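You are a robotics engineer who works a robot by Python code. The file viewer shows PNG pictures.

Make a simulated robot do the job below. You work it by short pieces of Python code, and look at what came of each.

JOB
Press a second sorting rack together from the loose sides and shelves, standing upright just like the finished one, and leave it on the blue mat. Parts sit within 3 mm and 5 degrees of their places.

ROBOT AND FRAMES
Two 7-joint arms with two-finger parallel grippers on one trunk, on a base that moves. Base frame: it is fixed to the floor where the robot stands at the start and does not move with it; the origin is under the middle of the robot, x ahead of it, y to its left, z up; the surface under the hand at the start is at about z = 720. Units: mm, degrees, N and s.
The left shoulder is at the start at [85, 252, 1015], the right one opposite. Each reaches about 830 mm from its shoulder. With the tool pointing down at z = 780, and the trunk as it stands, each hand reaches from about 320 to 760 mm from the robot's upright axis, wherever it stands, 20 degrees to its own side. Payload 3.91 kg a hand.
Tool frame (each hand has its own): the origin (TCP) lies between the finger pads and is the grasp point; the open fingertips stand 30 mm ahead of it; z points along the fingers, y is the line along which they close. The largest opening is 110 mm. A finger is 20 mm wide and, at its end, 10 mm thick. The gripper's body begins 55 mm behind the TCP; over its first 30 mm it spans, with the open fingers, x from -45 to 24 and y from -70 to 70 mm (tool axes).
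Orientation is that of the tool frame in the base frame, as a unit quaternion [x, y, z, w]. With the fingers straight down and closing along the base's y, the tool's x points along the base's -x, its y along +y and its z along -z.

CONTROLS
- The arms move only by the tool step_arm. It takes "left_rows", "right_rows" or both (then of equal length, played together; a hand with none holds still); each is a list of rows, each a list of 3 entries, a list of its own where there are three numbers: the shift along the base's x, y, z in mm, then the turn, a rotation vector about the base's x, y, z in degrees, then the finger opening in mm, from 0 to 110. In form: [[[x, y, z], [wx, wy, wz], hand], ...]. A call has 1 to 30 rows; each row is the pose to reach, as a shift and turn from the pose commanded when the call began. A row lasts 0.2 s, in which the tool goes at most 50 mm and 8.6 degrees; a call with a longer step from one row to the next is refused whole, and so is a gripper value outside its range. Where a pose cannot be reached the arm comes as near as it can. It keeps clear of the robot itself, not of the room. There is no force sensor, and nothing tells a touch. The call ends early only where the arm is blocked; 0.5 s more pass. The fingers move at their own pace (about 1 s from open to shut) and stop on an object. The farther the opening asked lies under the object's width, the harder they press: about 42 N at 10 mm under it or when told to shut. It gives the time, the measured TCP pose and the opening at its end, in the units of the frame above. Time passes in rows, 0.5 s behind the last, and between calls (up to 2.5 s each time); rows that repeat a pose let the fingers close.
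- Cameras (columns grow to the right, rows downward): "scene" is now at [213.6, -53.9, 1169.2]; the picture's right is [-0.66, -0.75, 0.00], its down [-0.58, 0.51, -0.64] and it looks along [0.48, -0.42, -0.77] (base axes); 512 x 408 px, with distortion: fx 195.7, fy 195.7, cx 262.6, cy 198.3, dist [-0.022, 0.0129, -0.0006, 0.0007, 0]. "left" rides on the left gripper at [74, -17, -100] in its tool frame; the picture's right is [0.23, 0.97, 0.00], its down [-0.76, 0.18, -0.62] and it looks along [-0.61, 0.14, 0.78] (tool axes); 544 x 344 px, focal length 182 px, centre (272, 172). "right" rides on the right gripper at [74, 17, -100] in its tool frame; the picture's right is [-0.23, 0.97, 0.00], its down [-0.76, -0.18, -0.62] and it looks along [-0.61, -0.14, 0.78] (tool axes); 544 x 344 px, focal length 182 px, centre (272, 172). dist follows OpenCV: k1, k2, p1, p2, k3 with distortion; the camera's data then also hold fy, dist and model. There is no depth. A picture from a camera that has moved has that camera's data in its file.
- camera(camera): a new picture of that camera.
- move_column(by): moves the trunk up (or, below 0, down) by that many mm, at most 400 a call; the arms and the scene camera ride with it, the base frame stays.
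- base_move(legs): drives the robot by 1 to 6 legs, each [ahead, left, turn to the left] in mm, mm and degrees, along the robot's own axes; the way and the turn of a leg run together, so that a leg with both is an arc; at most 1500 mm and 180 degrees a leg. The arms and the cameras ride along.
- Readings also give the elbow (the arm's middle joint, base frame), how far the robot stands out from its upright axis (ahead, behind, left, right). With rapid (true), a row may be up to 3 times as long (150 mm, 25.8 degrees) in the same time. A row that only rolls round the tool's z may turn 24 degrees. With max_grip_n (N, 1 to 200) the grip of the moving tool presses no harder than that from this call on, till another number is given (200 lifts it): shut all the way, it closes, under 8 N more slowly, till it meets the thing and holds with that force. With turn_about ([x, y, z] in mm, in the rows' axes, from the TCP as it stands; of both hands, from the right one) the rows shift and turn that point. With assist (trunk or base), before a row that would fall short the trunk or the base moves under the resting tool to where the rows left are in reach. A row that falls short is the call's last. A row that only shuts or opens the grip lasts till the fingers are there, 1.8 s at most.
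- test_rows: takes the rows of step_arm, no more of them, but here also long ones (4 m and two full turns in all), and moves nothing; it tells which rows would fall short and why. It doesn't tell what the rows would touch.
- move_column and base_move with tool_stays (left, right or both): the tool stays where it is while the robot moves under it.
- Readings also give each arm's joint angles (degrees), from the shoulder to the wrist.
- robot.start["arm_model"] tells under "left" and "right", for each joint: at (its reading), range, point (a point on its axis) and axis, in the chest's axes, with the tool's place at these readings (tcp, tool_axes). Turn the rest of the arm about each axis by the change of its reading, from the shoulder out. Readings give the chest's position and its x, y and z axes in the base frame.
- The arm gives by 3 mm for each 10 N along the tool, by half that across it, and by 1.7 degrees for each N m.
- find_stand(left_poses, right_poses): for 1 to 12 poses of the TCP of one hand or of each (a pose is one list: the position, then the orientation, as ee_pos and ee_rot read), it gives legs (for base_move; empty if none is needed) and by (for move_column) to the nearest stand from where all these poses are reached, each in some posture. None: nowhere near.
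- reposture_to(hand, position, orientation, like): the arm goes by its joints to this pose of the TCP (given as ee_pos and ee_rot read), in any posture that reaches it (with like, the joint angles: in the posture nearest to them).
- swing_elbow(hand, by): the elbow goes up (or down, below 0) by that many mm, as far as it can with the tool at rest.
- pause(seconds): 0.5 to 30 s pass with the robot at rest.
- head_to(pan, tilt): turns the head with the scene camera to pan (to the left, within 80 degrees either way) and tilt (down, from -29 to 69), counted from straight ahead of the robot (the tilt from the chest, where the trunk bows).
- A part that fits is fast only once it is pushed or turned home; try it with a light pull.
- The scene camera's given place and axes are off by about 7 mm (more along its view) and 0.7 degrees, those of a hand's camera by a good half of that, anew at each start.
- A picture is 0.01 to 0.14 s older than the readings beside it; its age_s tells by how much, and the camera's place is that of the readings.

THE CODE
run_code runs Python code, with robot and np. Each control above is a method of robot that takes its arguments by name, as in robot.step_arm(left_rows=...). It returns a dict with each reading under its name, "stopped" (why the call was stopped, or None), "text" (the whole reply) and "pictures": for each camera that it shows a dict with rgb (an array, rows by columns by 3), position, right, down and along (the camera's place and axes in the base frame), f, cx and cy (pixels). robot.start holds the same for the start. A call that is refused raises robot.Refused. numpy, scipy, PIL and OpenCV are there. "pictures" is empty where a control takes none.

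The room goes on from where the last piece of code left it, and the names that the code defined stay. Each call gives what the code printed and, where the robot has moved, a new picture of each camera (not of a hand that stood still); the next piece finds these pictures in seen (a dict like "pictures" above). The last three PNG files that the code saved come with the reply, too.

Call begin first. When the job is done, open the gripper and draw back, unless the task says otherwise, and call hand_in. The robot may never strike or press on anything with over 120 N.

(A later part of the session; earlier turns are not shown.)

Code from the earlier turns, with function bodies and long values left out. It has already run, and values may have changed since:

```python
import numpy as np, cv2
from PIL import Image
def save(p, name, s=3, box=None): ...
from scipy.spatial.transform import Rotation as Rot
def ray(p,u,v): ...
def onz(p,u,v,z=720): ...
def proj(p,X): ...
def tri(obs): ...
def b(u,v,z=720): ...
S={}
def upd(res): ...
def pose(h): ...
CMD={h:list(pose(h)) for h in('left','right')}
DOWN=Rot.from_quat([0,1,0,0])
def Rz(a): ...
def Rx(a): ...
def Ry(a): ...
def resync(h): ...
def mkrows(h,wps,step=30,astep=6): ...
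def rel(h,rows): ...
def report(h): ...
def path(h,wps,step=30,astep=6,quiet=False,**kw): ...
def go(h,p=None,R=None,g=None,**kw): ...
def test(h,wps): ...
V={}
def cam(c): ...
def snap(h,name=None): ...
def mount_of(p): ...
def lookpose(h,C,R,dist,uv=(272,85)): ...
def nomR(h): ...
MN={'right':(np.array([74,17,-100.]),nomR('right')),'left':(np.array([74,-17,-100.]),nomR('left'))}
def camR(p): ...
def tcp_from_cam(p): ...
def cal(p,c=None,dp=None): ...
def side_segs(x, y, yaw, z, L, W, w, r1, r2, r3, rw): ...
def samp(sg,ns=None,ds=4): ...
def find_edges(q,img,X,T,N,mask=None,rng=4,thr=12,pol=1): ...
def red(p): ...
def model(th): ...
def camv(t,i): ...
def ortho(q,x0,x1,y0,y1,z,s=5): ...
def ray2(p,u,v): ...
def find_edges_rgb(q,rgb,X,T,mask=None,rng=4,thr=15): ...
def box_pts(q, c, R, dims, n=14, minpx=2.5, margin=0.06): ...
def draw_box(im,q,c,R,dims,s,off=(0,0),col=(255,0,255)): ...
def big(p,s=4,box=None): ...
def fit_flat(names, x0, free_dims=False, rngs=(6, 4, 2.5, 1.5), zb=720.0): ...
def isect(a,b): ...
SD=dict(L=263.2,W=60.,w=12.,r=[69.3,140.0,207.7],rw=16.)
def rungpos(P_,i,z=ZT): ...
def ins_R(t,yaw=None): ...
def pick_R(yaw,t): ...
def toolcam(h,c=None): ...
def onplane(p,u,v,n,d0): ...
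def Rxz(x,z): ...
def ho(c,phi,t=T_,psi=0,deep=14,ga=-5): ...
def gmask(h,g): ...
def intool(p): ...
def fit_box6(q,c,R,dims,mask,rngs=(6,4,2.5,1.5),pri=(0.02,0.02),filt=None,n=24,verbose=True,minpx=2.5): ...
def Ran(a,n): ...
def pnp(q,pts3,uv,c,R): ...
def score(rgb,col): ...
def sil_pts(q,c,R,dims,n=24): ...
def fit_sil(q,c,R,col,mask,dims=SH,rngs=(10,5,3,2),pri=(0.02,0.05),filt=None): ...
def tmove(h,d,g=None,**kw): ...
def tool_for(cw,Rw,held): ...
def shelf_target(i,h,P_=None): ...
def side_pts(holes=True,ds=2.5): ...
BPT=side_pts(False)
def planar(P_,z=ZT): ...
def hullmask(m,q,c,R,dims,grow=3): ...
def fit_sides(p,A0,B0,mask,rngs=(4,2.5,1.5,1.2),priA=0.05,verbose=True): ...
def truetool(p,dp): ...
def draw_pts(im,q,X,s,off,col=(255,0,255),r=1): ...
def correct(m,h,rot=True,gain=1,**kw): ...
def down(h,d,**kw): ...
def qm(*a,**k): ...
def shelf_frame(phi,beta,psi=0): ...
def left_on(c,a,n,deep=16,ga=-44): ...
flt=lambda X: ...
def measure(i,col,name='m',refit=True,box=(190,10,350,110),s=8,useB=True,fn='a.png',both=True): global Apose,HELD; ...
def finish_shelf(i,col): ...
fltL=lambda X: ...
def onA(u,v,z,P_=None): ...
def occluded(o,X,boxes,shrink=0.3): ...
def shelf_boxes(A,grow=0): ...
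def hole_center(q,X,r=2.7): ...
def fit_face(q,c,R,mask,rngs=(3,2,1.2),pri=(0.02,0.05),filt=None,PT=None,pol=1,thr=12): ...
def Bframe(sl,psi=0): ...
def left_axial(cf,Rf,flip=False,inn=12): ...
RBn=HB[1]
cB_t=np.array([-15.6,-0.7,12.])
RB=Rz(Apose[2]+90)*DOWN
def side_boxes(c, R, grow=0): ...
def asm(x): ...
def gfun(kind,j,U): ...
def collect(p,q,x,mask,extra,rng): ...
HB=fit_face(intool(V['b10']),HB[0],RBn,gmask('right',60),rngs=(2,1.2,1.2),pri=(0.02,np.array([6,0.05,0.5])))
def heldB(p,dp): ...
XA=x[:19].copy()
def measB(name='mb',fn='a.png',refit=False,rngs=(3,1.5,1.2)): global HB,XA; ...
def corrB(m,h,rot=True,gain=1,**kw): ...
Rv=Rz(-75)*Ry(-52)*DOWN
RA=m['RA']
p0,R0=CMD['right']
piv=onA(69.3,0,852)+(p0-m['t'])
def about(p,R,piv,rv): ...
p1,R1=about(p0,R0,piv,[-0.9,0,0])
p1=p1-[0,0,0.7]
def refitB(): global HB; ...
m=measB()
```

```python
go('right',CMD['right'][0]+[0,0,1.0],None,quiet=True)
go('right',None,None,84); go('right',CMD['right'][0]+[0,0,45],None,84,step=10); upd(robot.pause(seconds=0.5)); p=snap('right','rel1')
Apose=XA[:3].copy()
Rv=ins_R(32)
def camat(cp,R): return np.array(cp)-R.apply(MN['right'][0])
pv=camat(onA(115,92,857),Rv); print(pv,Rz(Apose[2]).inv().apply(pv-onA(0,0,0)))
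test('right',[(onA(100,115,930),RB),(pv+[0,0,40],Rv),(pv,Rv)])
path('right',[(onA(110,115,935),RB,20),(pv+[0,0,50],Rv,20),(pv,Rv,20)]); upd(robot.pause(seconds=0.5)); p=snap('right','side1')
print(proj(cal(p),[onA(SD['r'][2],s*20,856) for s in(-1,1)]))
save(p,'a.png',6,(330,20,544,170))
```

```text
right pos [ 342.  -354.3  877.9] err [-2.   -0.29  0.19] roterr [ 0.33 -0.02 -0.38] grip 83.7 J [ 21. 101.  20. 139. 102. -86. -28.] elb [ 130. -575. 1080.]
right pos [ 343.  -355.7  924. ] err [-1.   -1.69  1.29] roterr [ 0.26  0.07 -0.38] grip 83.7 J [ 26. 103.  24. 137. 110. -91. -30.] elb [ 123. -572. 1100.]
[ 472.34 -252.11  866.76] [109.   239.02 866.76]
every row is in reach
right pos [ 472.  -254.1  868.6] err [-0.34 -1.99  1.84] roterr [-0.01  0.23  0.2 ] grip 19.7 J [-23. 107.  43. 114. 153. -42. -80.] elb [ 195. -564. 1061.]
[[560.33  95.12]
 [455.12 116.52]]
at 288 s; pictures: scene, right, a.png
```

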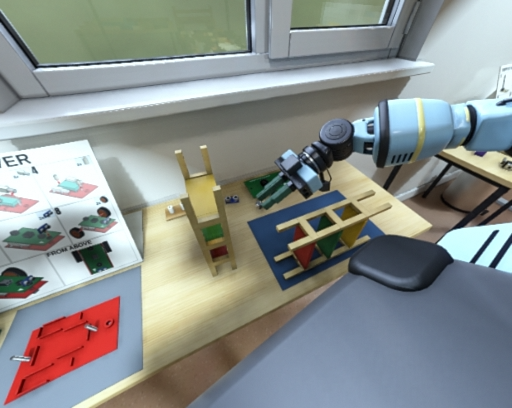

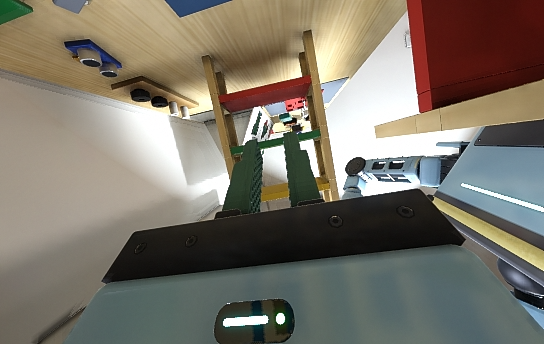

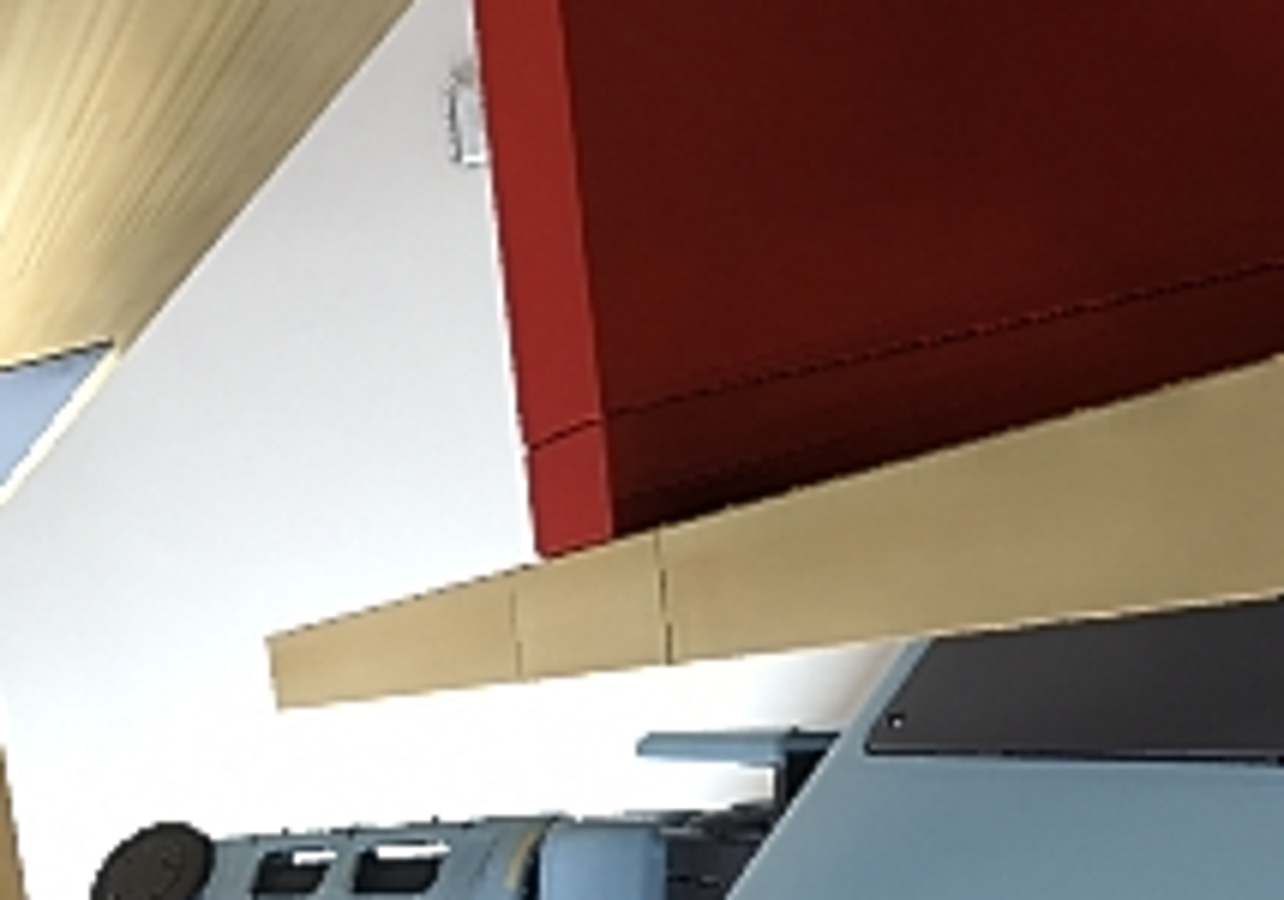

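```python
q=cal(V['side1']); nA=Rz(Apose[2]).apply([1,0,0]); d0=onA(0,30,0)@nA
def Aco(X): return Rz(Apose[2]).inv().apply(X-onA(0,0,0))
for nm,uv in dict(Bunder_end=(266,637),Btop_end=(279,708),rungfar_top=(521,678),rungnear_top=(668,662),rungnear_under=(658,527),redtop_far=(540,556),redtop_near=(612,540),redseam=(603,418)).items():
    print(nm,Aco(onplane(q,330+uv[0]/6,20+uv[1]/6,nA,d0)))
ims=[]
for u_ in(50,-20):
    go('right',camat(onA(u_,92,853),Rv),Rv,20); upd(robot.pause(seconds=0.5)); p=snap('right','side%d'%u_); ims.append(big(p,5,(300,40,544,170)))
Image.fromarray(np.vstack(ims)).save('a.png')
save(V['rel1'],'b.png',4,(160,0,380,220))
```

```text
Bunder_end [ 30.   264.95 851.08]
Btop_end [ 30.   264.13 860.26]
rungfar_top [ 30.   218.12 860.42]
rungnear_top [ 30.   202.38 860.63]
rungnear_under [ 30.   202.02 851.07]
redtop_far [ 30.   214.1  850.75]
redtop_near [ 30.   206.34 851.08]
redseam [ 30.   205.93 842.26]
right pos [ 459.5 -319.2  863.6] err [-1.77 -3.04  0.84] roterr [-0.08  0.24  0.01] grip 19.7 J [-20.  98.  42. 110. 150. -53. -83.] elb [ 150. -579. 1036.]
right pos [ 447.4 -386.5  864. ] err [-1.94 -1.36  1.24] roterr [-0.07  0.38  0.09] grip 19.7 J [-17.  91.  42. 102. 147. -66. -86.] elb [ 116. -584. 1015.]
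at 291 s; pictures: scene, right, a.png, b.png
```

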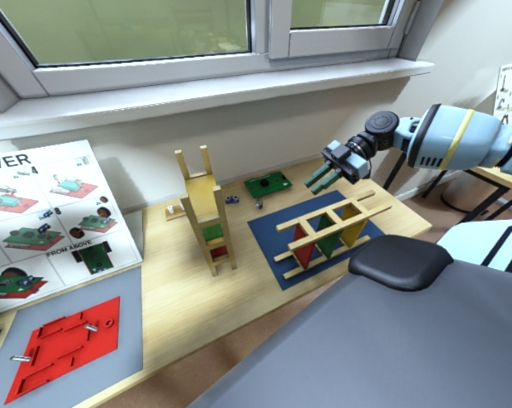

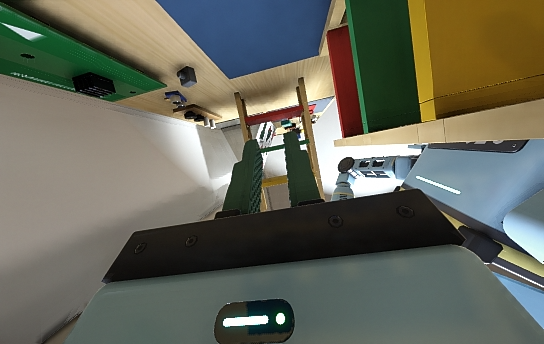

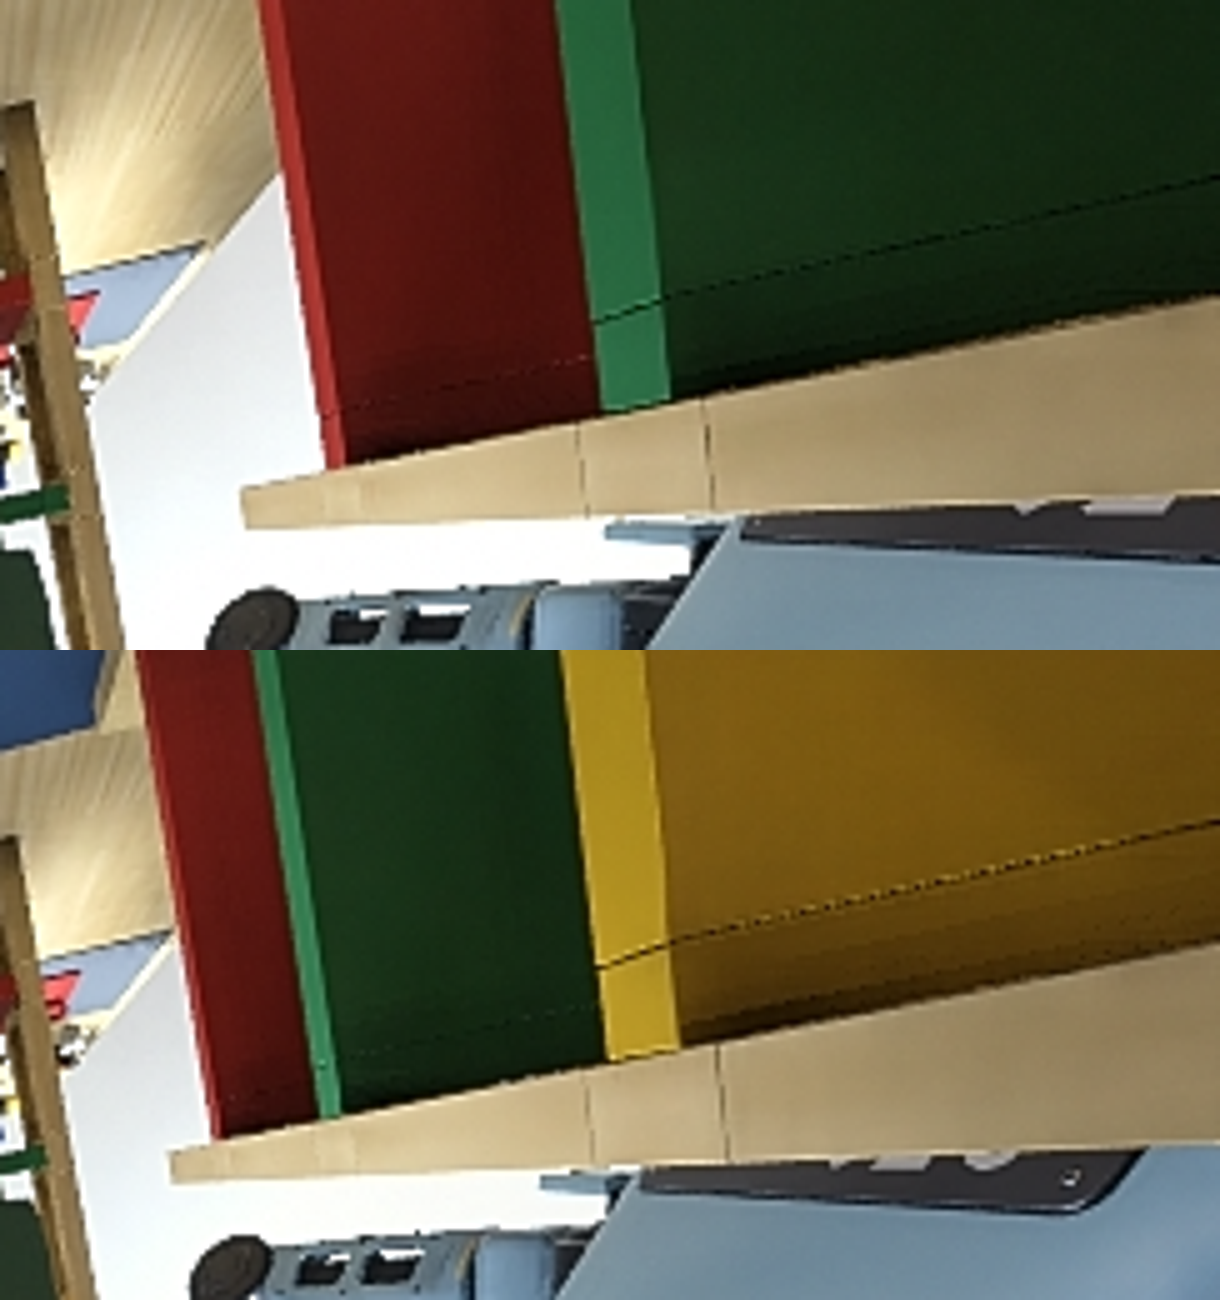

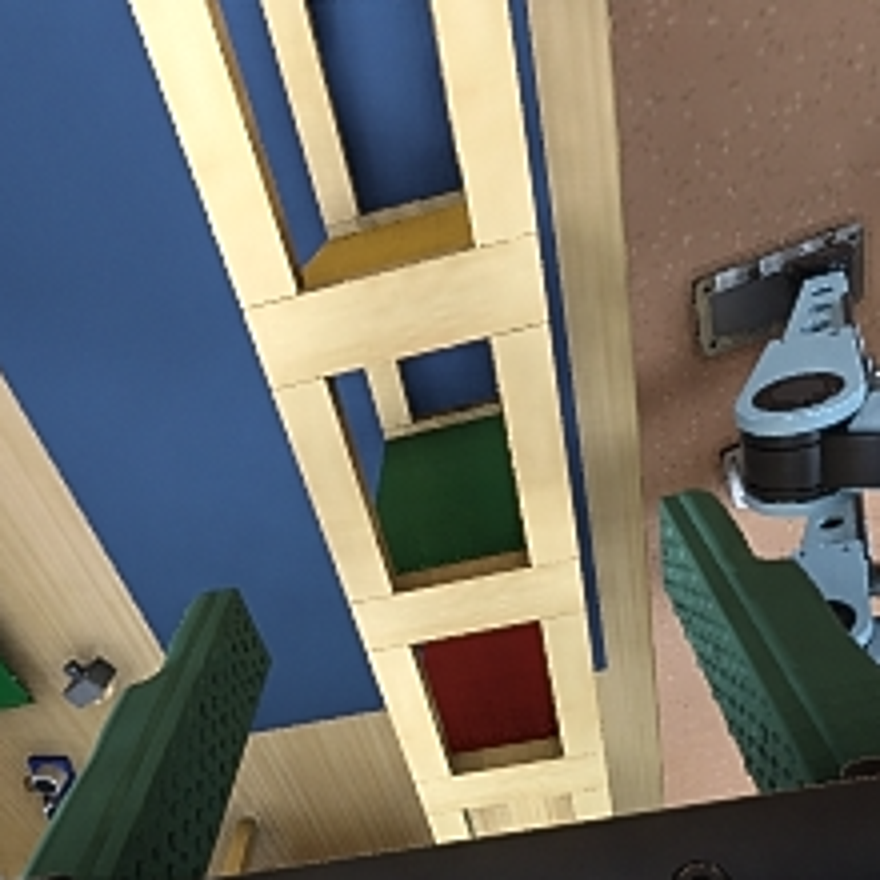

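```python
path('right',[(CMD['right'][0]+[0,0,70],Rv,0),(onA(100,100,940),RB,0),(onA(140,0,915)+[1,1,0],RB,0)])
upd(robot.pause(seconds=0.5)); p=snap('right','pr0')
cb=onA(SD['L']/2,0,860.7); cB2,RB2=fit_face(cal(p),cb,Rz(Apose[2]),gmask('right',0),rngs=(4,2,1.2),pri=(0.05,np.array([1,1,0.05]))); print(Aco(cB2),RB2.as_euler('xyz',degrees=True))
def press(u,depth):
    tgt=cB2+RB2.apply([0,u-SD['L']/2,0]); go('right',tgt+[1,1,45],RB,0,step=15,quiet=True); upd(robot.pause(seconds=0.5))
    t_=(tcp_from_cam(snap('right'))[0]+pose('right')[0])/2; off=t_-CMD['right'][0]; print('u',u,'off',off)
    base=tgt-off*[0.5,0.5,1]+[0,0,30]
    go('right',base+[0,0,3],RB,0,step=6,quiet=True)
    for d in np.arange(0,depth+0.1,4):
        res=go('right',base-[0,0,d],RB,0,step=2,quiet=True); print('  cmd depth',d,'tcp',pose('right')[0]-tgt)
        if res['stopped']: break
    upd(robot.pause(seconds=0.5)); snap('right','press%d'%u)
    go('right',base+[0,0,15],RB,0,step=6,quiet=True)
press(140,12); press(207.7,12); press(69.3,12)
Image.fromarray(np.hstack([big(V['press%d'%u],3,(170,0,370,220)) for u in(140,207,69)])).save('a.png')
```

```text
right pos [ 346.4 -331.2  917.6] err [-2.67 -1.08  2.6 ] roterr [ 0.    0.   -0.29] grip 0.1 J [ -1. 102.  51. 138. 108. -92. -23.] elb [ 158. -572. 1085.]
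face d [-0.02  0.49  1.1   0.07  0.18 -0.06] med 0.06 188
[ -0.1  132.08 861.8 ] [ 0.04  0.18 -9.86]
u 140 off [-0.67  0.31  2.14]
  cmd depth 0.0 tcp [-0.86 -1.17 30.6 ]
  cmd depth 4.0 tcp [-0.96 -0.87 30.6 ]
  cmd depth 8.0 tcp [-0.76 -0.87 30.5 ]
  cmd depth 12.0 tcp [-0.76 -0.87 30.5 ]
u 207.7 off [-0.86 -1.42 -0.69]
  cmd depth 0.0 tcp [-0.85  0.53 31.85]
  cmd depth 4.0 tcp [-0.75  0.83 29.95]
  cmd depth 8.0 tcp [-0.95  1.13 29.85]
  cmd depth 12.0 tcp [-0.95  1.33 29.85]
u 69.3 off [-2.1  -0.03  0.07]
  cmd depth 0.0 tcp [-0.34 -1.61 29.94]
  cmd depth 4.0 tcp [-0.34 -1.81 29.54]
  cmd depth 8.0 tcp [-0.44 -1.71 29.54]
  cmd depth 12.0 tcp [-0.14 -2.51 30.64]
at 317 s; pictures: scene, right, a.png
```

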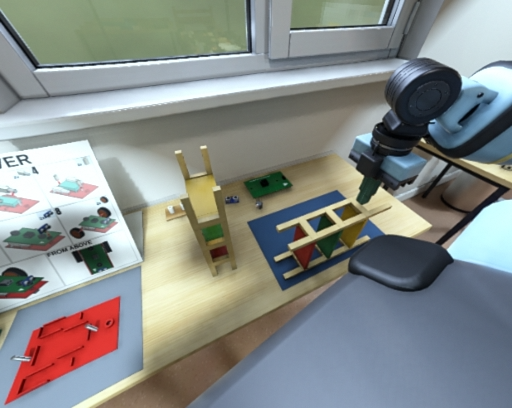

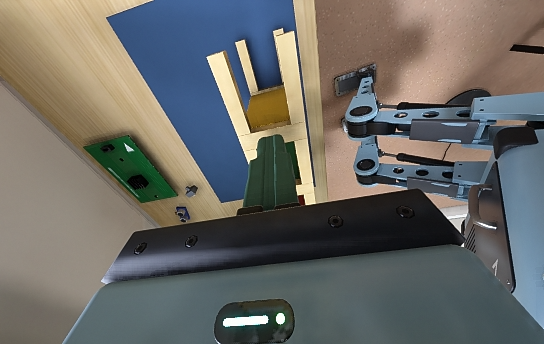

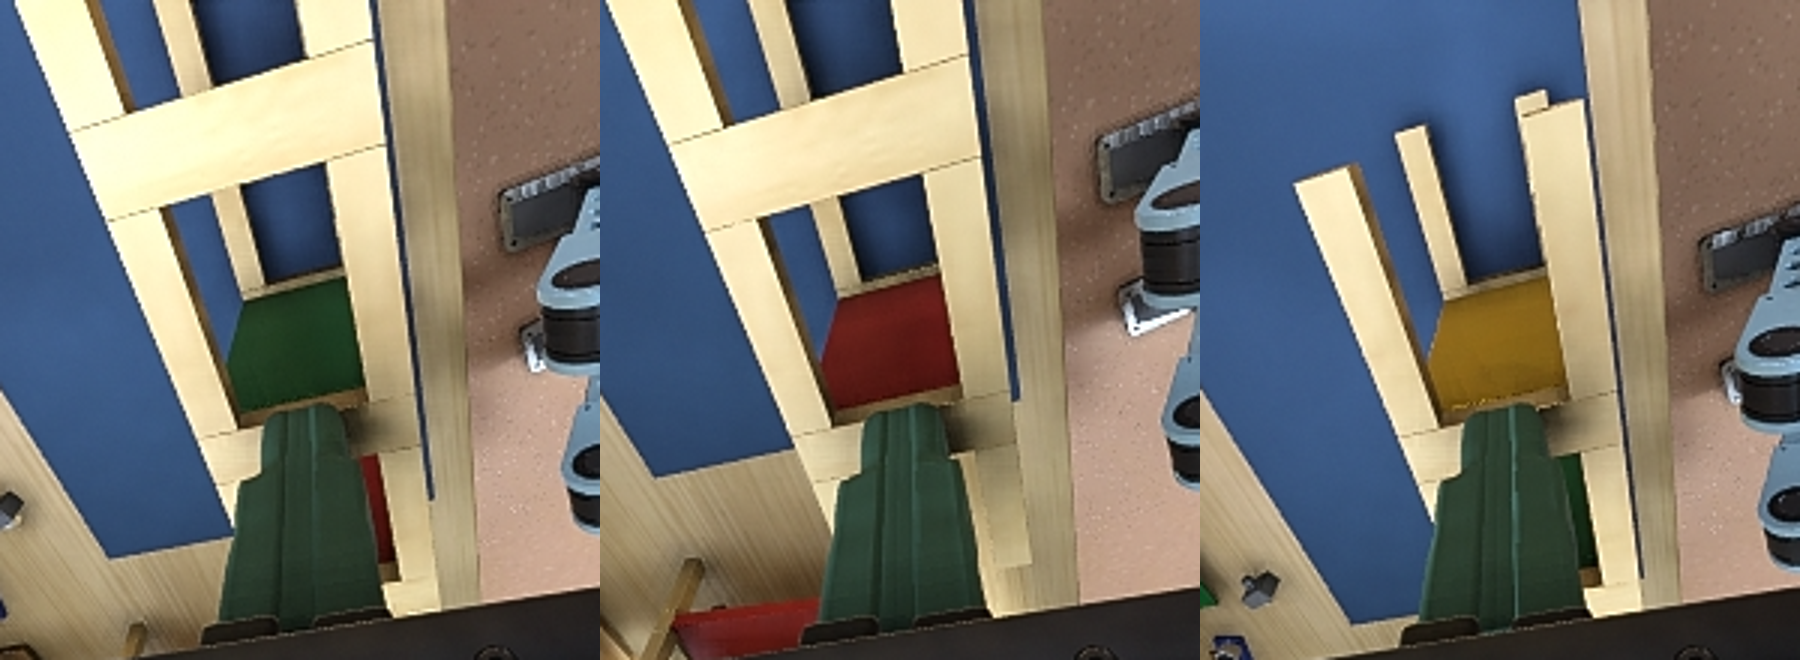

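```python
tg=cB2+RB2.apply([0,116-SD['L']/2,0])
path('right',[(CMD['right'][0]+[0,0,10],RB,84),(tg+[1,0.5,50],RB,84)]); upd(robot.pause(seconds=0.5))
q=intool(snap('right','pt0')); c,R=fit_face(q,cB_t+[0,0,39],RBn,gmask('right',84),rngs=(4,2,1.2),pri=(0.02,np.array([6,0.1,0.1]))); print(c-cB_t)
tmove('right',c-cB_t,78,step=10); upd(robot.pause(seconds=0.5))
q=intool(snap('right','pt1')); c,R=fit_face(q,cB_t,RBn,gmask('right',78),rngs=(4,2,1.2),pri=(0.02,np.array([6,0.1,0.1]))); print(c-cB_t)
if abs((c-cB_t)[1])>1: tmove('right',[0,0.6*(c-cB_t)[1],0],78)
go('right',None,None,45); snap('right','pt2'); z0=CMD['right'][0].copy()
go('right',z0+[0,0,5],None,step=2); snap('right','pt3')
Image.fromarray(np.hstack([big(V[k],4,(180,0,360,220)) for k in('pt2','pt3')])).save('a.png')
```

```text
right pos [ 344.2 -355.9  913.4] err [-0.74 -2.12  1.61] roterr [ 0.    0.   -0.38] grip 84.2 J [ -1.  97.  51. 137. 106. -96. -27.] elb [ 137. -579. 1060.]
face d [-0.38  0.97  0.7  -0.01  0.06 -0.2 ] med 0.07 280
[-0.38  0.97 39.7 ]
right pos [ 342.2 -353.1  873.8] err [-1.86  0.14  1.71] roterr [-0.01 -0.16 -0.29] grip 78.3 J [ -4.  96.  47. 139.  99. -92. -27.] elb [ 135. -581. 1049.]
face d [ 1.   -0.75  0.99 -0.02 -0.05 -0.23] med 0.09 201
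[ 1.   -0.75  0.99]
right pos [ 342.4 -353.4  874. ] err [-1.66 -0.16  1.91] roterr [-0.01 -0.16 -0.38] grip 58.8 J [ -4.  96.  47. 139.  99. -92. -27.] elb [ 135. -581. 1049.]
right pos [ 343.2 -355.5  876.3] err [-0.86 -2.26 -0.79] roterr [-0.09 -0.07 -0.22] grip 58.8 J [ -4.  96.  47. 139.  99. -92. -27.] elb [ 132. -581. 1056.]
at 322 s; pictures: scene, right, a.png
```

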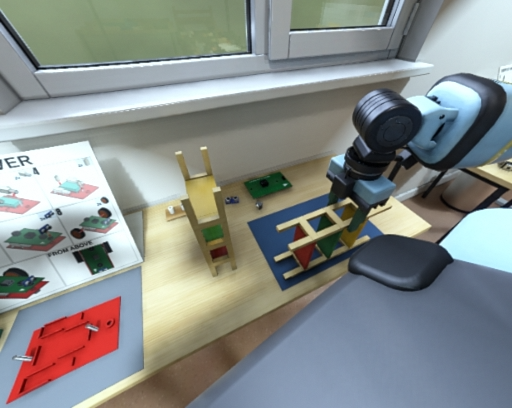

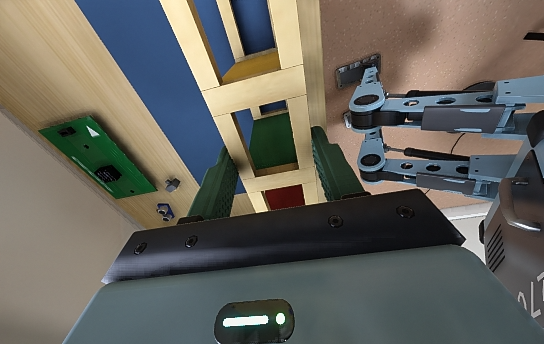

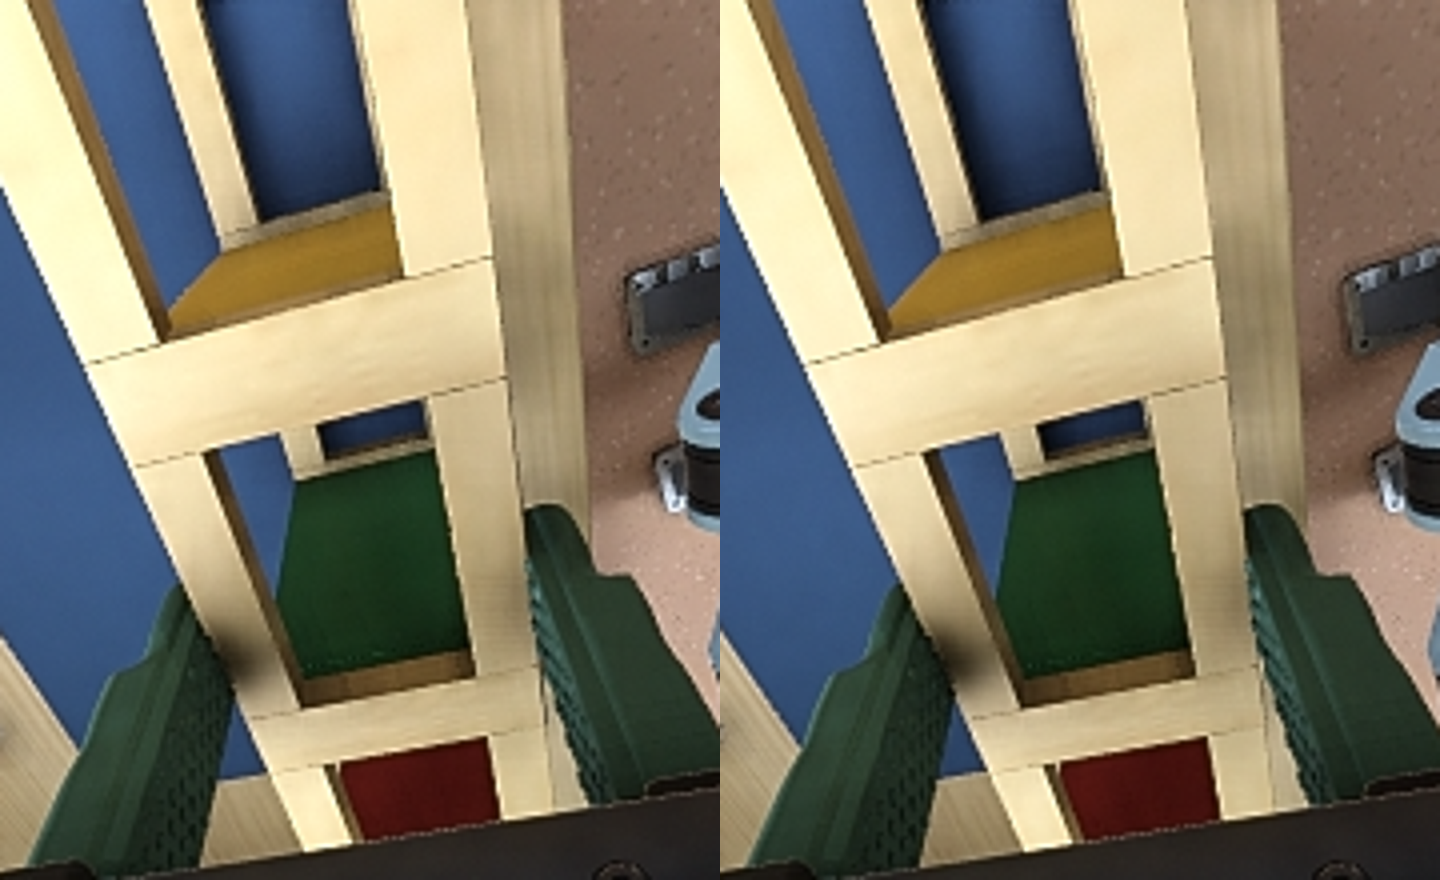

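```python
go('right',z0+[0,0,16],None,step=3); upd(robot.pause(seconds=1)); snap('right','pt4'); sc=cam('scene')
Image.fromarray(np.hstack([big(V[k],4,(180,0,360,220)) for k in('pt2','pt4')])).save('a.png'); save(sc,'b.png',6,(250,170,410,300))
go('right',z0+[0,0,0.5],None,step=3)
```

```text
right pos [ 343.5 -355.2  888.6] err [-0.56 -1.96  0.51] roterr [-0.09 -0.07 -0.22] grip 58.8 J [ -2.  96.  48. 138. 101. -94. -27.] elb [ 136. -579. 1056.]
right pos [ 343.9 -354.4  874.6] err [-0.16 -1.16  2.01] roterr [-0.09 -0.07 -0.22] grip 58.8 J [ -4.  96.  46. 139.  99. -92. -27.] elb [ 132. -579. 1047.]
at 326 s; pictures: scene, a.png, b.png
```

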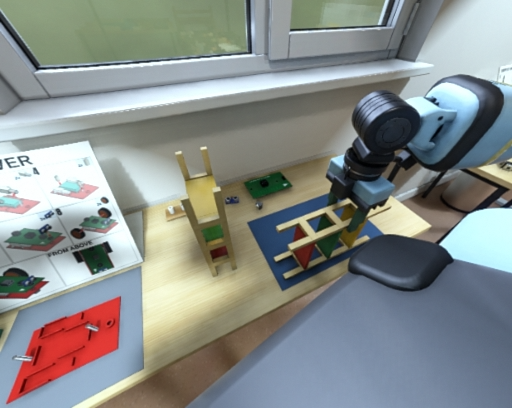

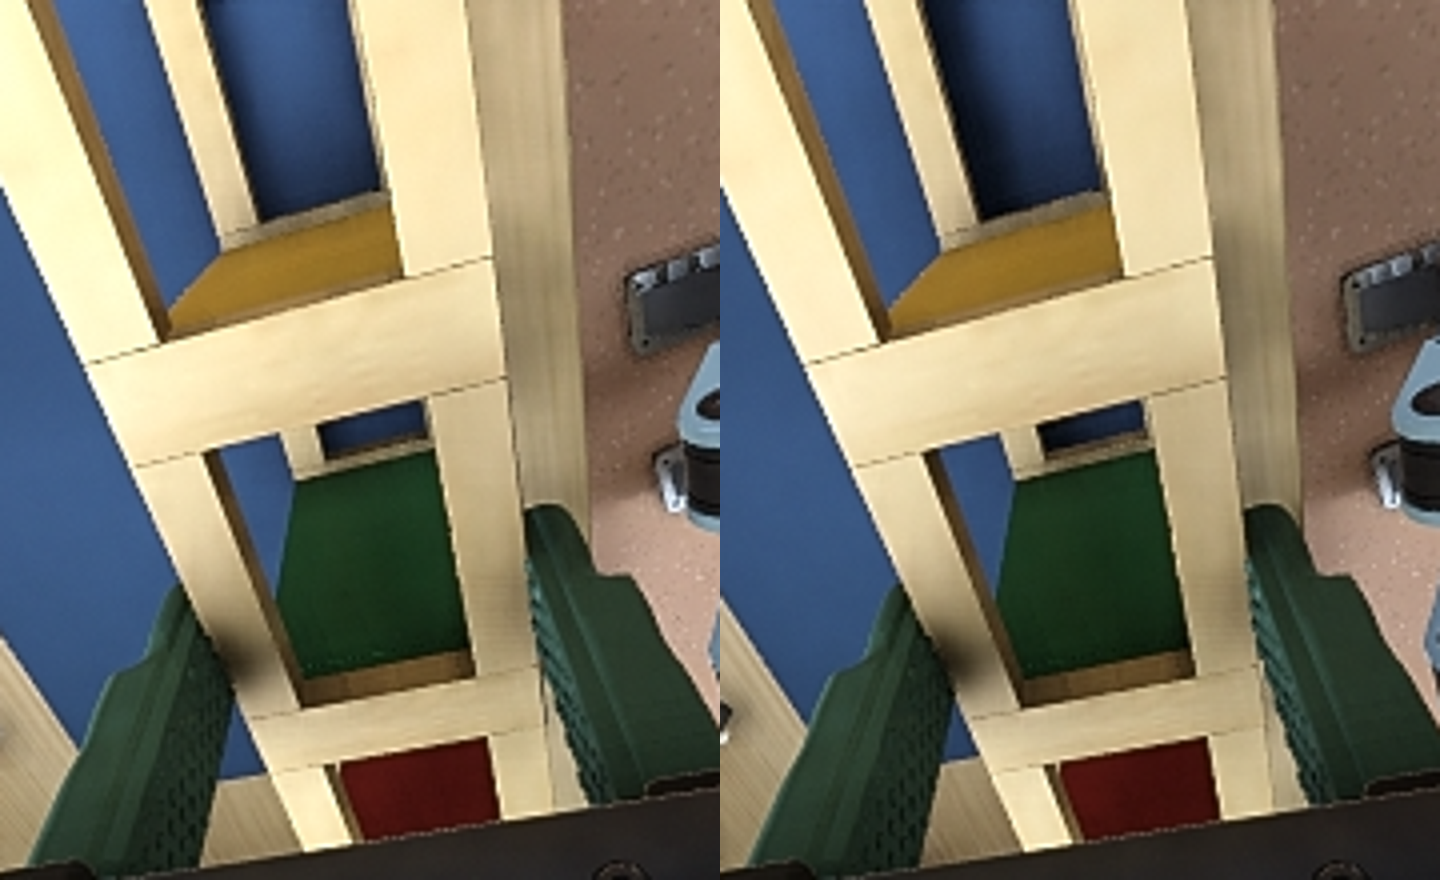

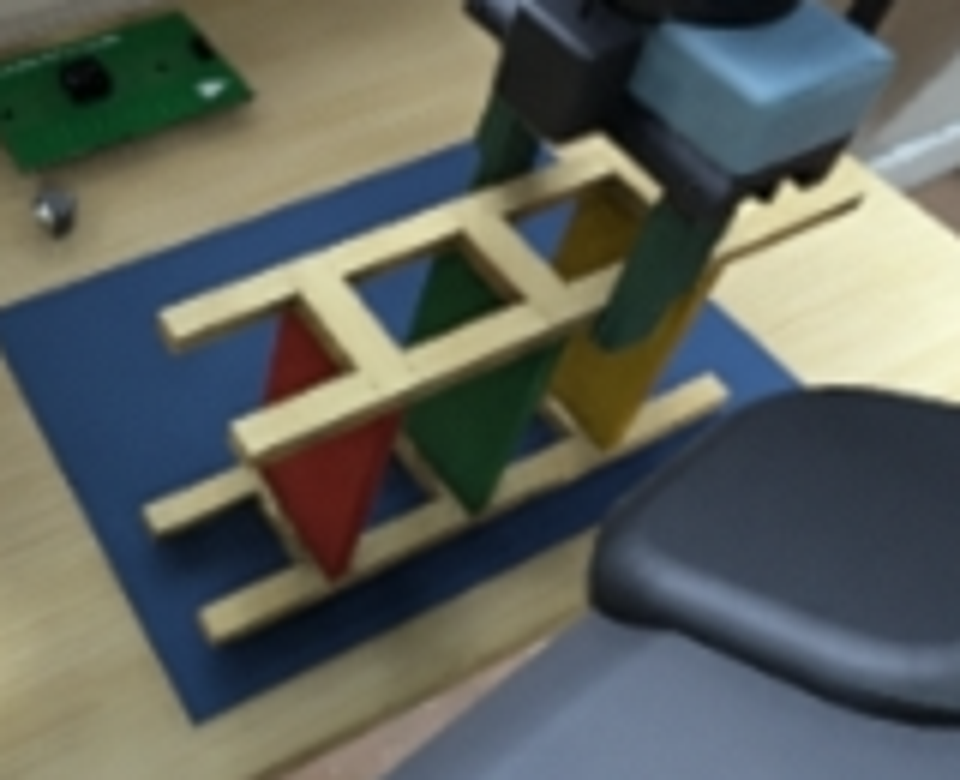

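```python
go('right',z0+[0,0,-1],None,step=3,quiet=True); go('right',None,None,86,quiet=True); go('right',CMD['right'][0]+[0,0,40],None,86,step=12); upd(robot.pause(seconds=0.5))
p=snap('right','s0'); cB2,RB2=fit_face(cal(p),cB2,RB2,gmask('right',86),rngs=(5,3,1.2),pri=(0.02,np.array([1,1,0.05]))); print(cB2,RB2.as_euler('xyz',degrees=True))
yawB=RB2.as_euler('xyz',degrees=True)[2]; RBg=Rz(yawB+90)*DOWN
pg=cB2+RB2.apply([0,139-SD['L']/2,0]); pg[2]=861.5-33
MATC=np.array([405,-370,722.])
for psi in(80,65,50):
    Rf=Rz(psi-180)*Ry(90)*DOWN; zf=Rf.apply([0,0,1]); pf=MATC-zf*37+[0,0,124.2]
    W=[(pg,RBg),(pg+[20,-20,40],RBg),([420,-410,915],Rz(0)*DOWN),([420,-410,915],Rz(psi-165)*Ry(15)*DOWN),([410,-410,920],Rz(psi-180)*Ry(50)*DOWN),(pf+[0,0,60],Rf),(pf,Rf),(pf-zf*90,Rf)]
    print(psi,pf); test('right',W)
```

```text
right pos [ 343.9 -353.   912.2] err [-0.16  0.24  1.11] roterr [ 0.18  0.15 -0.29] grip 85.7 J [  1.  97.  49. 137. 106. -96. -27.] elb [ 135. -579. 1060.]
face d [ 0.84  0.04  0.27 -0.05  0.23  0.02] med 0.07 283
[ 347.46 -338.87  862.07] [-0.06  0.4  -9.84]
80 [ 398.58 -406.44  846.2 ]
right hand would fall short: row 5, 6, 7, 8 (row 5: joint 7 at its end (1 is at the shoulder); short by 2.0 mm and 58.0 degrees; another posture of the arm reaches the last pose; with assist the robot looks for a place from which the rows are in reach)
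65 [ 389.36 -403.53  846.2 ]
right hand would fall short: row 4, 5, 6, 7, 8 (row 4: joint 7 at its end (1 is at the shoulder); short by 0.0 mm and 54.0 degrees; another posture of the arm reaches the last pose; with assist the robot looks for a place from which the rows are in reach)
50 [ 381.22 -398.34  846.2 ]
right hand would fall short: row 4, 5, 6, 7, 8 (row 4: joint 7 at its end (1 is at the shoulder); short by 0.0 mm and 39.0 degrees; another posture of the arm reaches the last pose; with assist the robot looks for a place from which the rows are in reach)
at 329 s; pictures: scene, right
```

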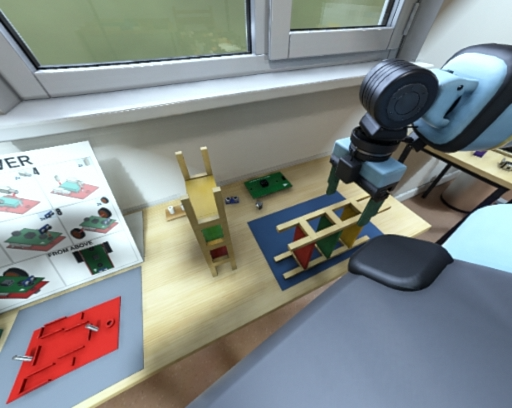

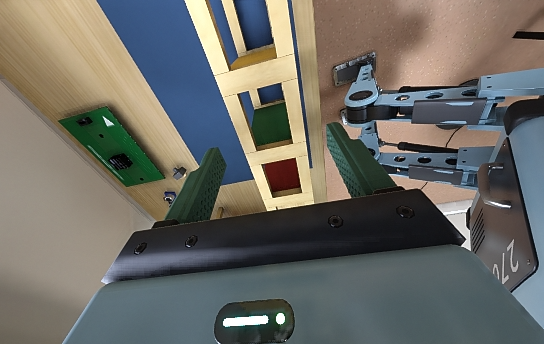

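```python
RBg=Rz(yawB-90)*Ry(15)*DOWN; pg=cB2+RB2.apply([0,140-SD['L']/2,0]); pg[2]=835
pre=pg-RBg.apply([0,0,85])
W0=[([400,-370,925],Rz(0)*DOWN),(pre,RBg)]
for psi in(80,65,50):
    Rf=Rz(psi)*Ry(-75)*DOWN; hf=Rz(psi).apply([1,0,0]); pf=MATC-hf*44+[0,0,123.2]
    W=[(pg,RBg),(pg+[20,-20,40],RBg),([420,-400,915],Rz(-60)*Ry(15)*DOWN),([420,-410,920],Rz(30)*Ry(5)*DOWN),([410,-410,925],Rz(psi)*Ry(-25)*DOWN),(pf+[0,0,65],Rf),(pf,Rf),(pf-Rf.apply([0,0,90]),Rf)]
    print(psi,pf); test('right',W0+W)
```

```text
80 [ 397.36 -413.33  845.2 ]
every row is in reach
65 [ 386.4  -409.88  845.2 ]
every row is in reach
50 [ 376.72 -403.71  845.2 ]
every row is in reach
at 329 s; pictures: scene
```

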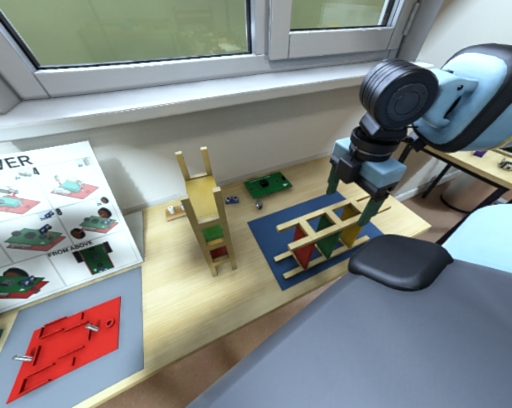

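```python
res=path('right',[(W0[0][0],W0[0][1],90),(pre,RBg,90)],astep=8); assert not res['stopped']
upd(robot.pause(seconds=0.5)); p=snap('right','s1'); q=intool(p)
cG=RBg.inv().apply(cB2-pg); RG_=RBg.inv()*Rz(yawB)
c,R=fit_face(q,cG+[0,0,85],RG_,gmask('right',90),rngs=(5,3,1.2),pri=(0.02,0.3)); print(c-cG)
im=big(p,4,(160,0,380,220)); draw_pts(im,q,c+R.apply(BPT[0]),4,(160,0)); Image.fromarray(im).save('a.png')
assert np.abs(c-cG-[0,0,85]).max()<6
tmove('right',c-cG+[0,0.7,-30],84,step=10); upd(robot.pause(seconds=0.5)); p=snap('right','s2'); q=intool(p)
c,R=fit_face(q,cG+[0,-0.7,30],RG_,gmask('right',84),rngs=(5,3,1.2),pri=(0.02,0.3)); print(c-cG)
im=big(p,4,(140,0,400,220)); draw_pts(im,q,c+R.apply(BPT[0]),4,(140,0)); Image.fromarray(im).save('b.png')
```

```text
right pos [ 344.9 -353.9  916.7] err [-0.23 -1.63 -0.4 ] roterr [ 0.09  0.07 -0.05] grip 89.7 J [ 14.  87.  41. 134. 111. -94. 146.] elb [ 107. -585. 1012.]
face d [-0.49 -1.34 -0.28 -1.07 -0.24 -0.03] med 0.09 250
[-0.49 -1.34 84.72]
right pos [ 347.4 -340.3  863.6] err [ 0.56 -1.63 -0.52] roterr [0.02 0.11 0.28] grip 83.7 J [  9.  86.  34. 137. 102. -86. 146.] elb [ 106. -588. 1002.]
face d [ 0.83 -0.48  0.16 -0.94 -0.09 -0.04] med 0.11 166
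[ 0.83 -1.18 30.16]
at 336 s; pictures: scene, right, a.png, b.png
```

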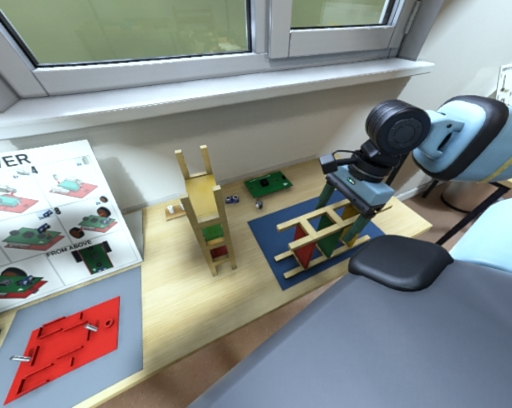

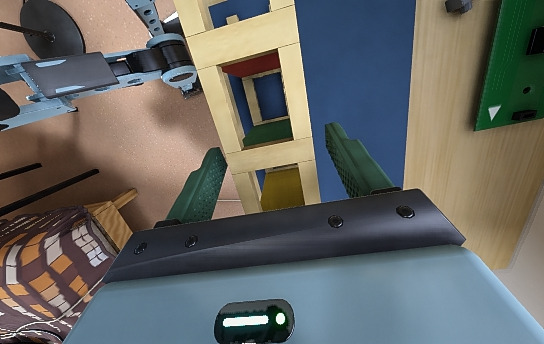

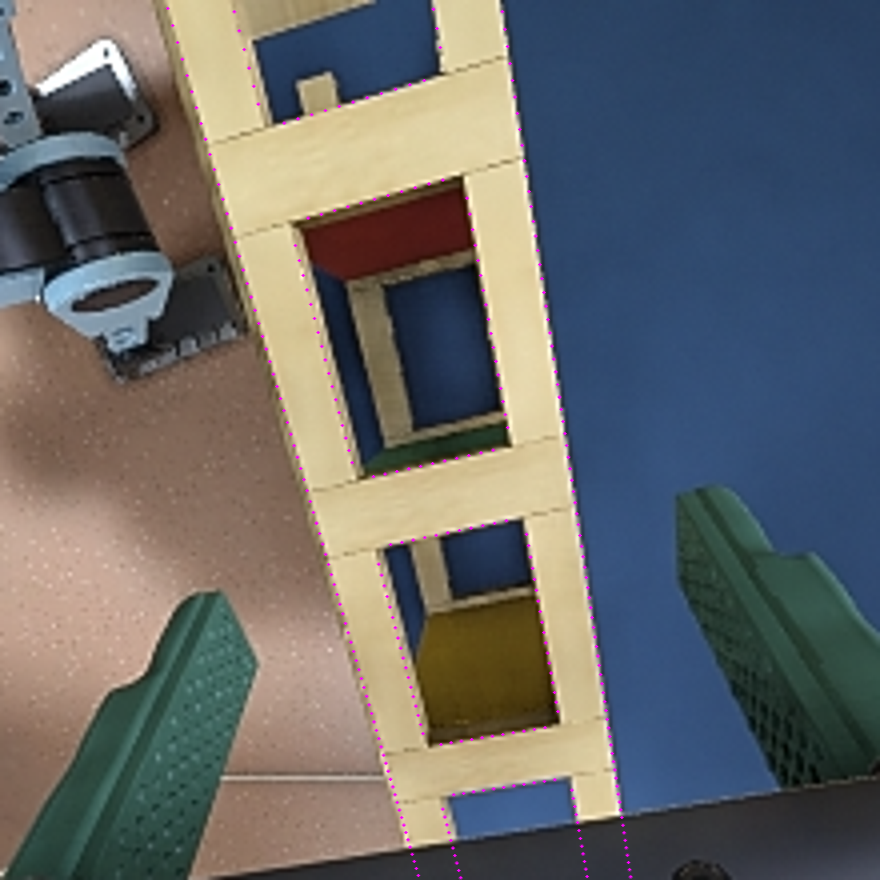

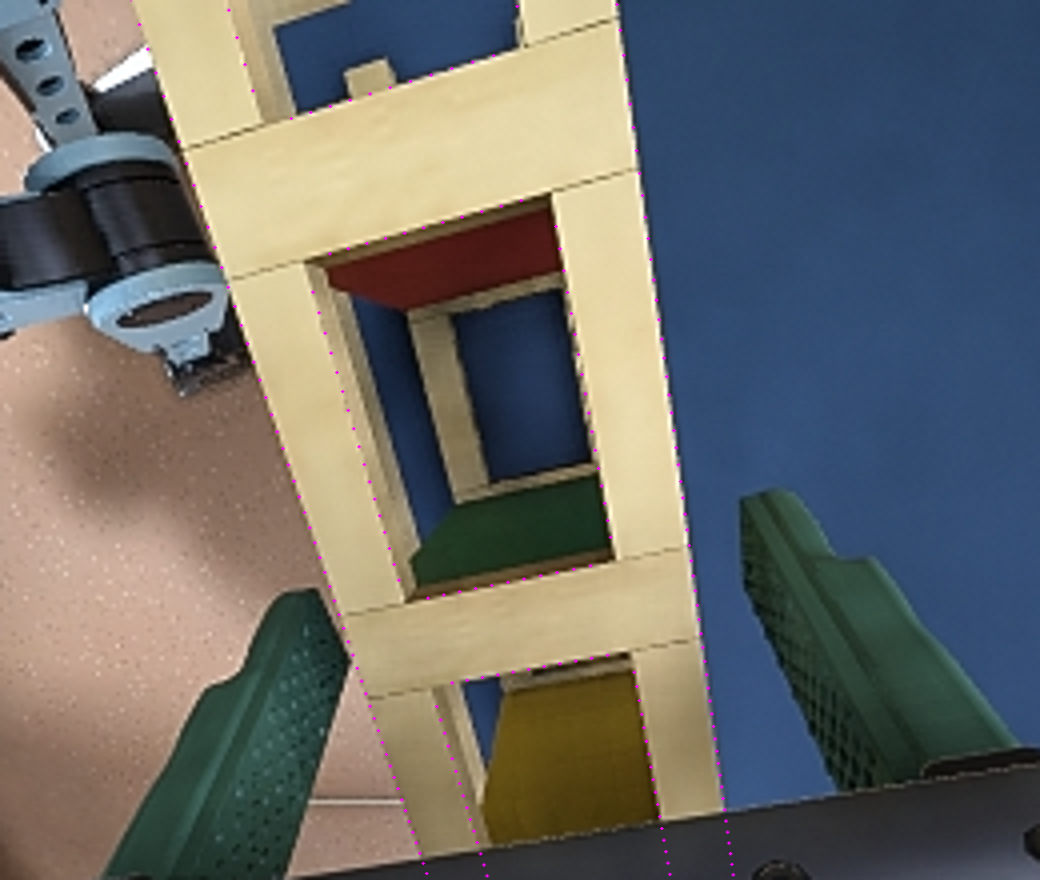

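```python
tmove('right',c-cG+[0,0.9,-1],78,step=8); go('right',None,None,45); assert 55<S['right_gripper_width']<62
upd(robot.pause(seconds=0.5)); p=snap('right','s3'); q=intool(p)
prB=(0.02,np.array([3,0.1,1.]))
HR0=fit_face(q,cG+[0,-0.7,1],RG_,gmask('right',60),rngs=(4,2,1.2),pri=prB); print(HR0[0]-cG)
p0=CMD['right'][0].copy()
path('right',[(p0+[0,0,20],None),(p0+[30,-30,60],None),([420,-405,915],None)],step=12)
upd(robot.pause(seconds=0.5)); p=snap('right','s4'); HR=fit_face(intool(p),*HR0,gmask('right',60),rngs=(4,2,1.2),pri=prB)
```

```text
right pos [ 347.1 -332.4  836.1] err [-0.9  -2.   -0.07] roterr [0.02 0.11 0.28] grip 77.7 J [  7.  88.  30. 138.  98. -80. 146.] elb [ 108. -587. 1005.]
right pos [ 347.  -332.3  836. ] err [-1.   -1.9  -0.17] roterr [0.02 0.11 0.28] grip 59.6 J [  7.  88.  30. 138.  98. -80. 146.] elb [ 108. -587. 1005.]
face d [ 0.55  0.3  -0.12 -0.02 -0.86  0.01] med 0.14 106
[ 0.55 -0.4   0.88]
right pos [ 418.7 -405.9  915.6] err [-1.3 -0.9  0.6] roterr [-0.25 -0.18 -0.41] grip 59.6 J [  6.  96.  40. 116. 111. -88. 131.] elb [ 132. -581. 1053.]
face d [-0.15 -0.11  0.51 -0.05  0.42  0.11] med 0.12 109
at 342 s; pictures: scene, right
```

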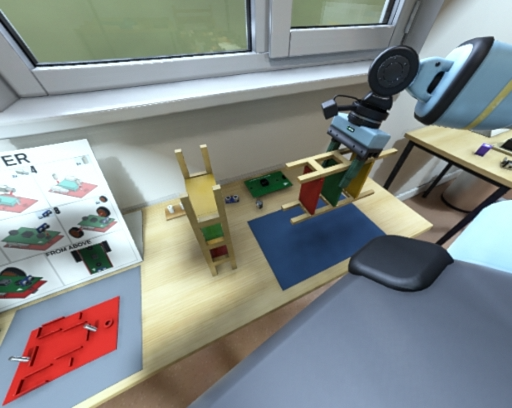

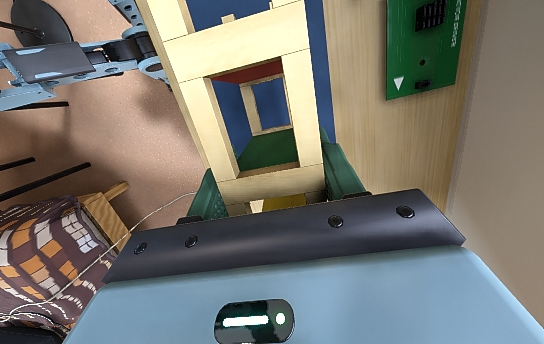

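```python
HR=((HR[0]+HR0[0])/2,HR[1])
CORN=np.array([[v,u,z] for v in(-30,30) for u in(-131.6,131.6) for z in(0,-139.4)])
def rackcorners(p,R): return p+R.apply(HR[0]+HR[1].apply(CORN))
psi=70; hf=Rz(psi).apply([1,0,0])
Rrack=Rot.from_matrix(np.stack([np.cross([0,0,-1],-hf),[0,0,-1],-hf],1))
pf,Rf=tool_for(MATC-hf*69.7+[0,0,131.6],Rrack,HR); print(pf,np.degrees((Rf*(Rz(psi)*Ry(-75)*DOWN).inv()).as_rotvec()))
W=[([420,-405,920],Rz(-60)*Ry(15)*DOWN),([420,-410,925],Rz(30)*Ry(5)*DOWN),([410,-410,930],Rz(psi)*Ry(-25)*DOWN),(pf+[0,0,75],Rf)]
rows=mkrows('right',W,20,5); CC=np.array([rackcorners(p,R) for p,R,g in rows]); print('min',CC.min((0,1)),'max',CC.max((0,1)))
test('right',W+[(pf,Rf)])
for w in W:
    res=go('right',*w,step=15,astep=4.5); assert not res['stopped']
upd(robot.pause(seconds=1)); p=snap('right','s5'); HR1=fit_face(intool(p),*HR,gmask('right',60),rngs=(4,2,1.2),pri=prB,pol=0)
im=big(p,3,(130,0,420,220)); draw_pts(im,intool(p),HR[0]+HR[1].apply(BPT[0]),3,(130,0)); Image.fromarray(im).save('a.png')
```

```text
[ 389.68 -410.89  845.76] [-0.46  0.02 -0.04]
min [ 290.43 -548.43  760.47] max [ 577.49 -231.1  1065.01]
every row is in reach
right pos [ 418.2 -407.3  921. ] err [-1.8 -2.3  1. ] roterr [-0.03  0.02 -0.06] grip 59.6 J [  2. 104.  40. 110. 119. -92.  89.] elb [ 160. -567. 1087.]
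right pos [ 418.9 -412.   926.7] err [-1.1 -2.   1.7] roterr [-0.19 -0.07 -0.19] grip 59.6 J [ -1. 107.  46. 115. 106. -97.   7.] elb [ 172. -565. 1097.]
right pos [ 408.4 -410.8  930.5] err [-1.6 -0.8  0.5] roterr [-0.07  0.27  0.03] grip 59.6 J [  4.  87.  49. 116. 113. -89. -42.] elb [ 108. -584. 1012.]
right pos [ 389.1 -411.7  920. ] err [-0.58 -0.81 -0.76] roterr [0.33 0.17 0.17] grip 59.6 J [  6.  61.  44. 111. 138. -78. -66.] elb [  34. -556.  879.]
face d [-1.76 -0.64  1.95 -0.04  1.53  0.38] med 0.19 97
at 356 s; pictures: scene, right, a.png
```

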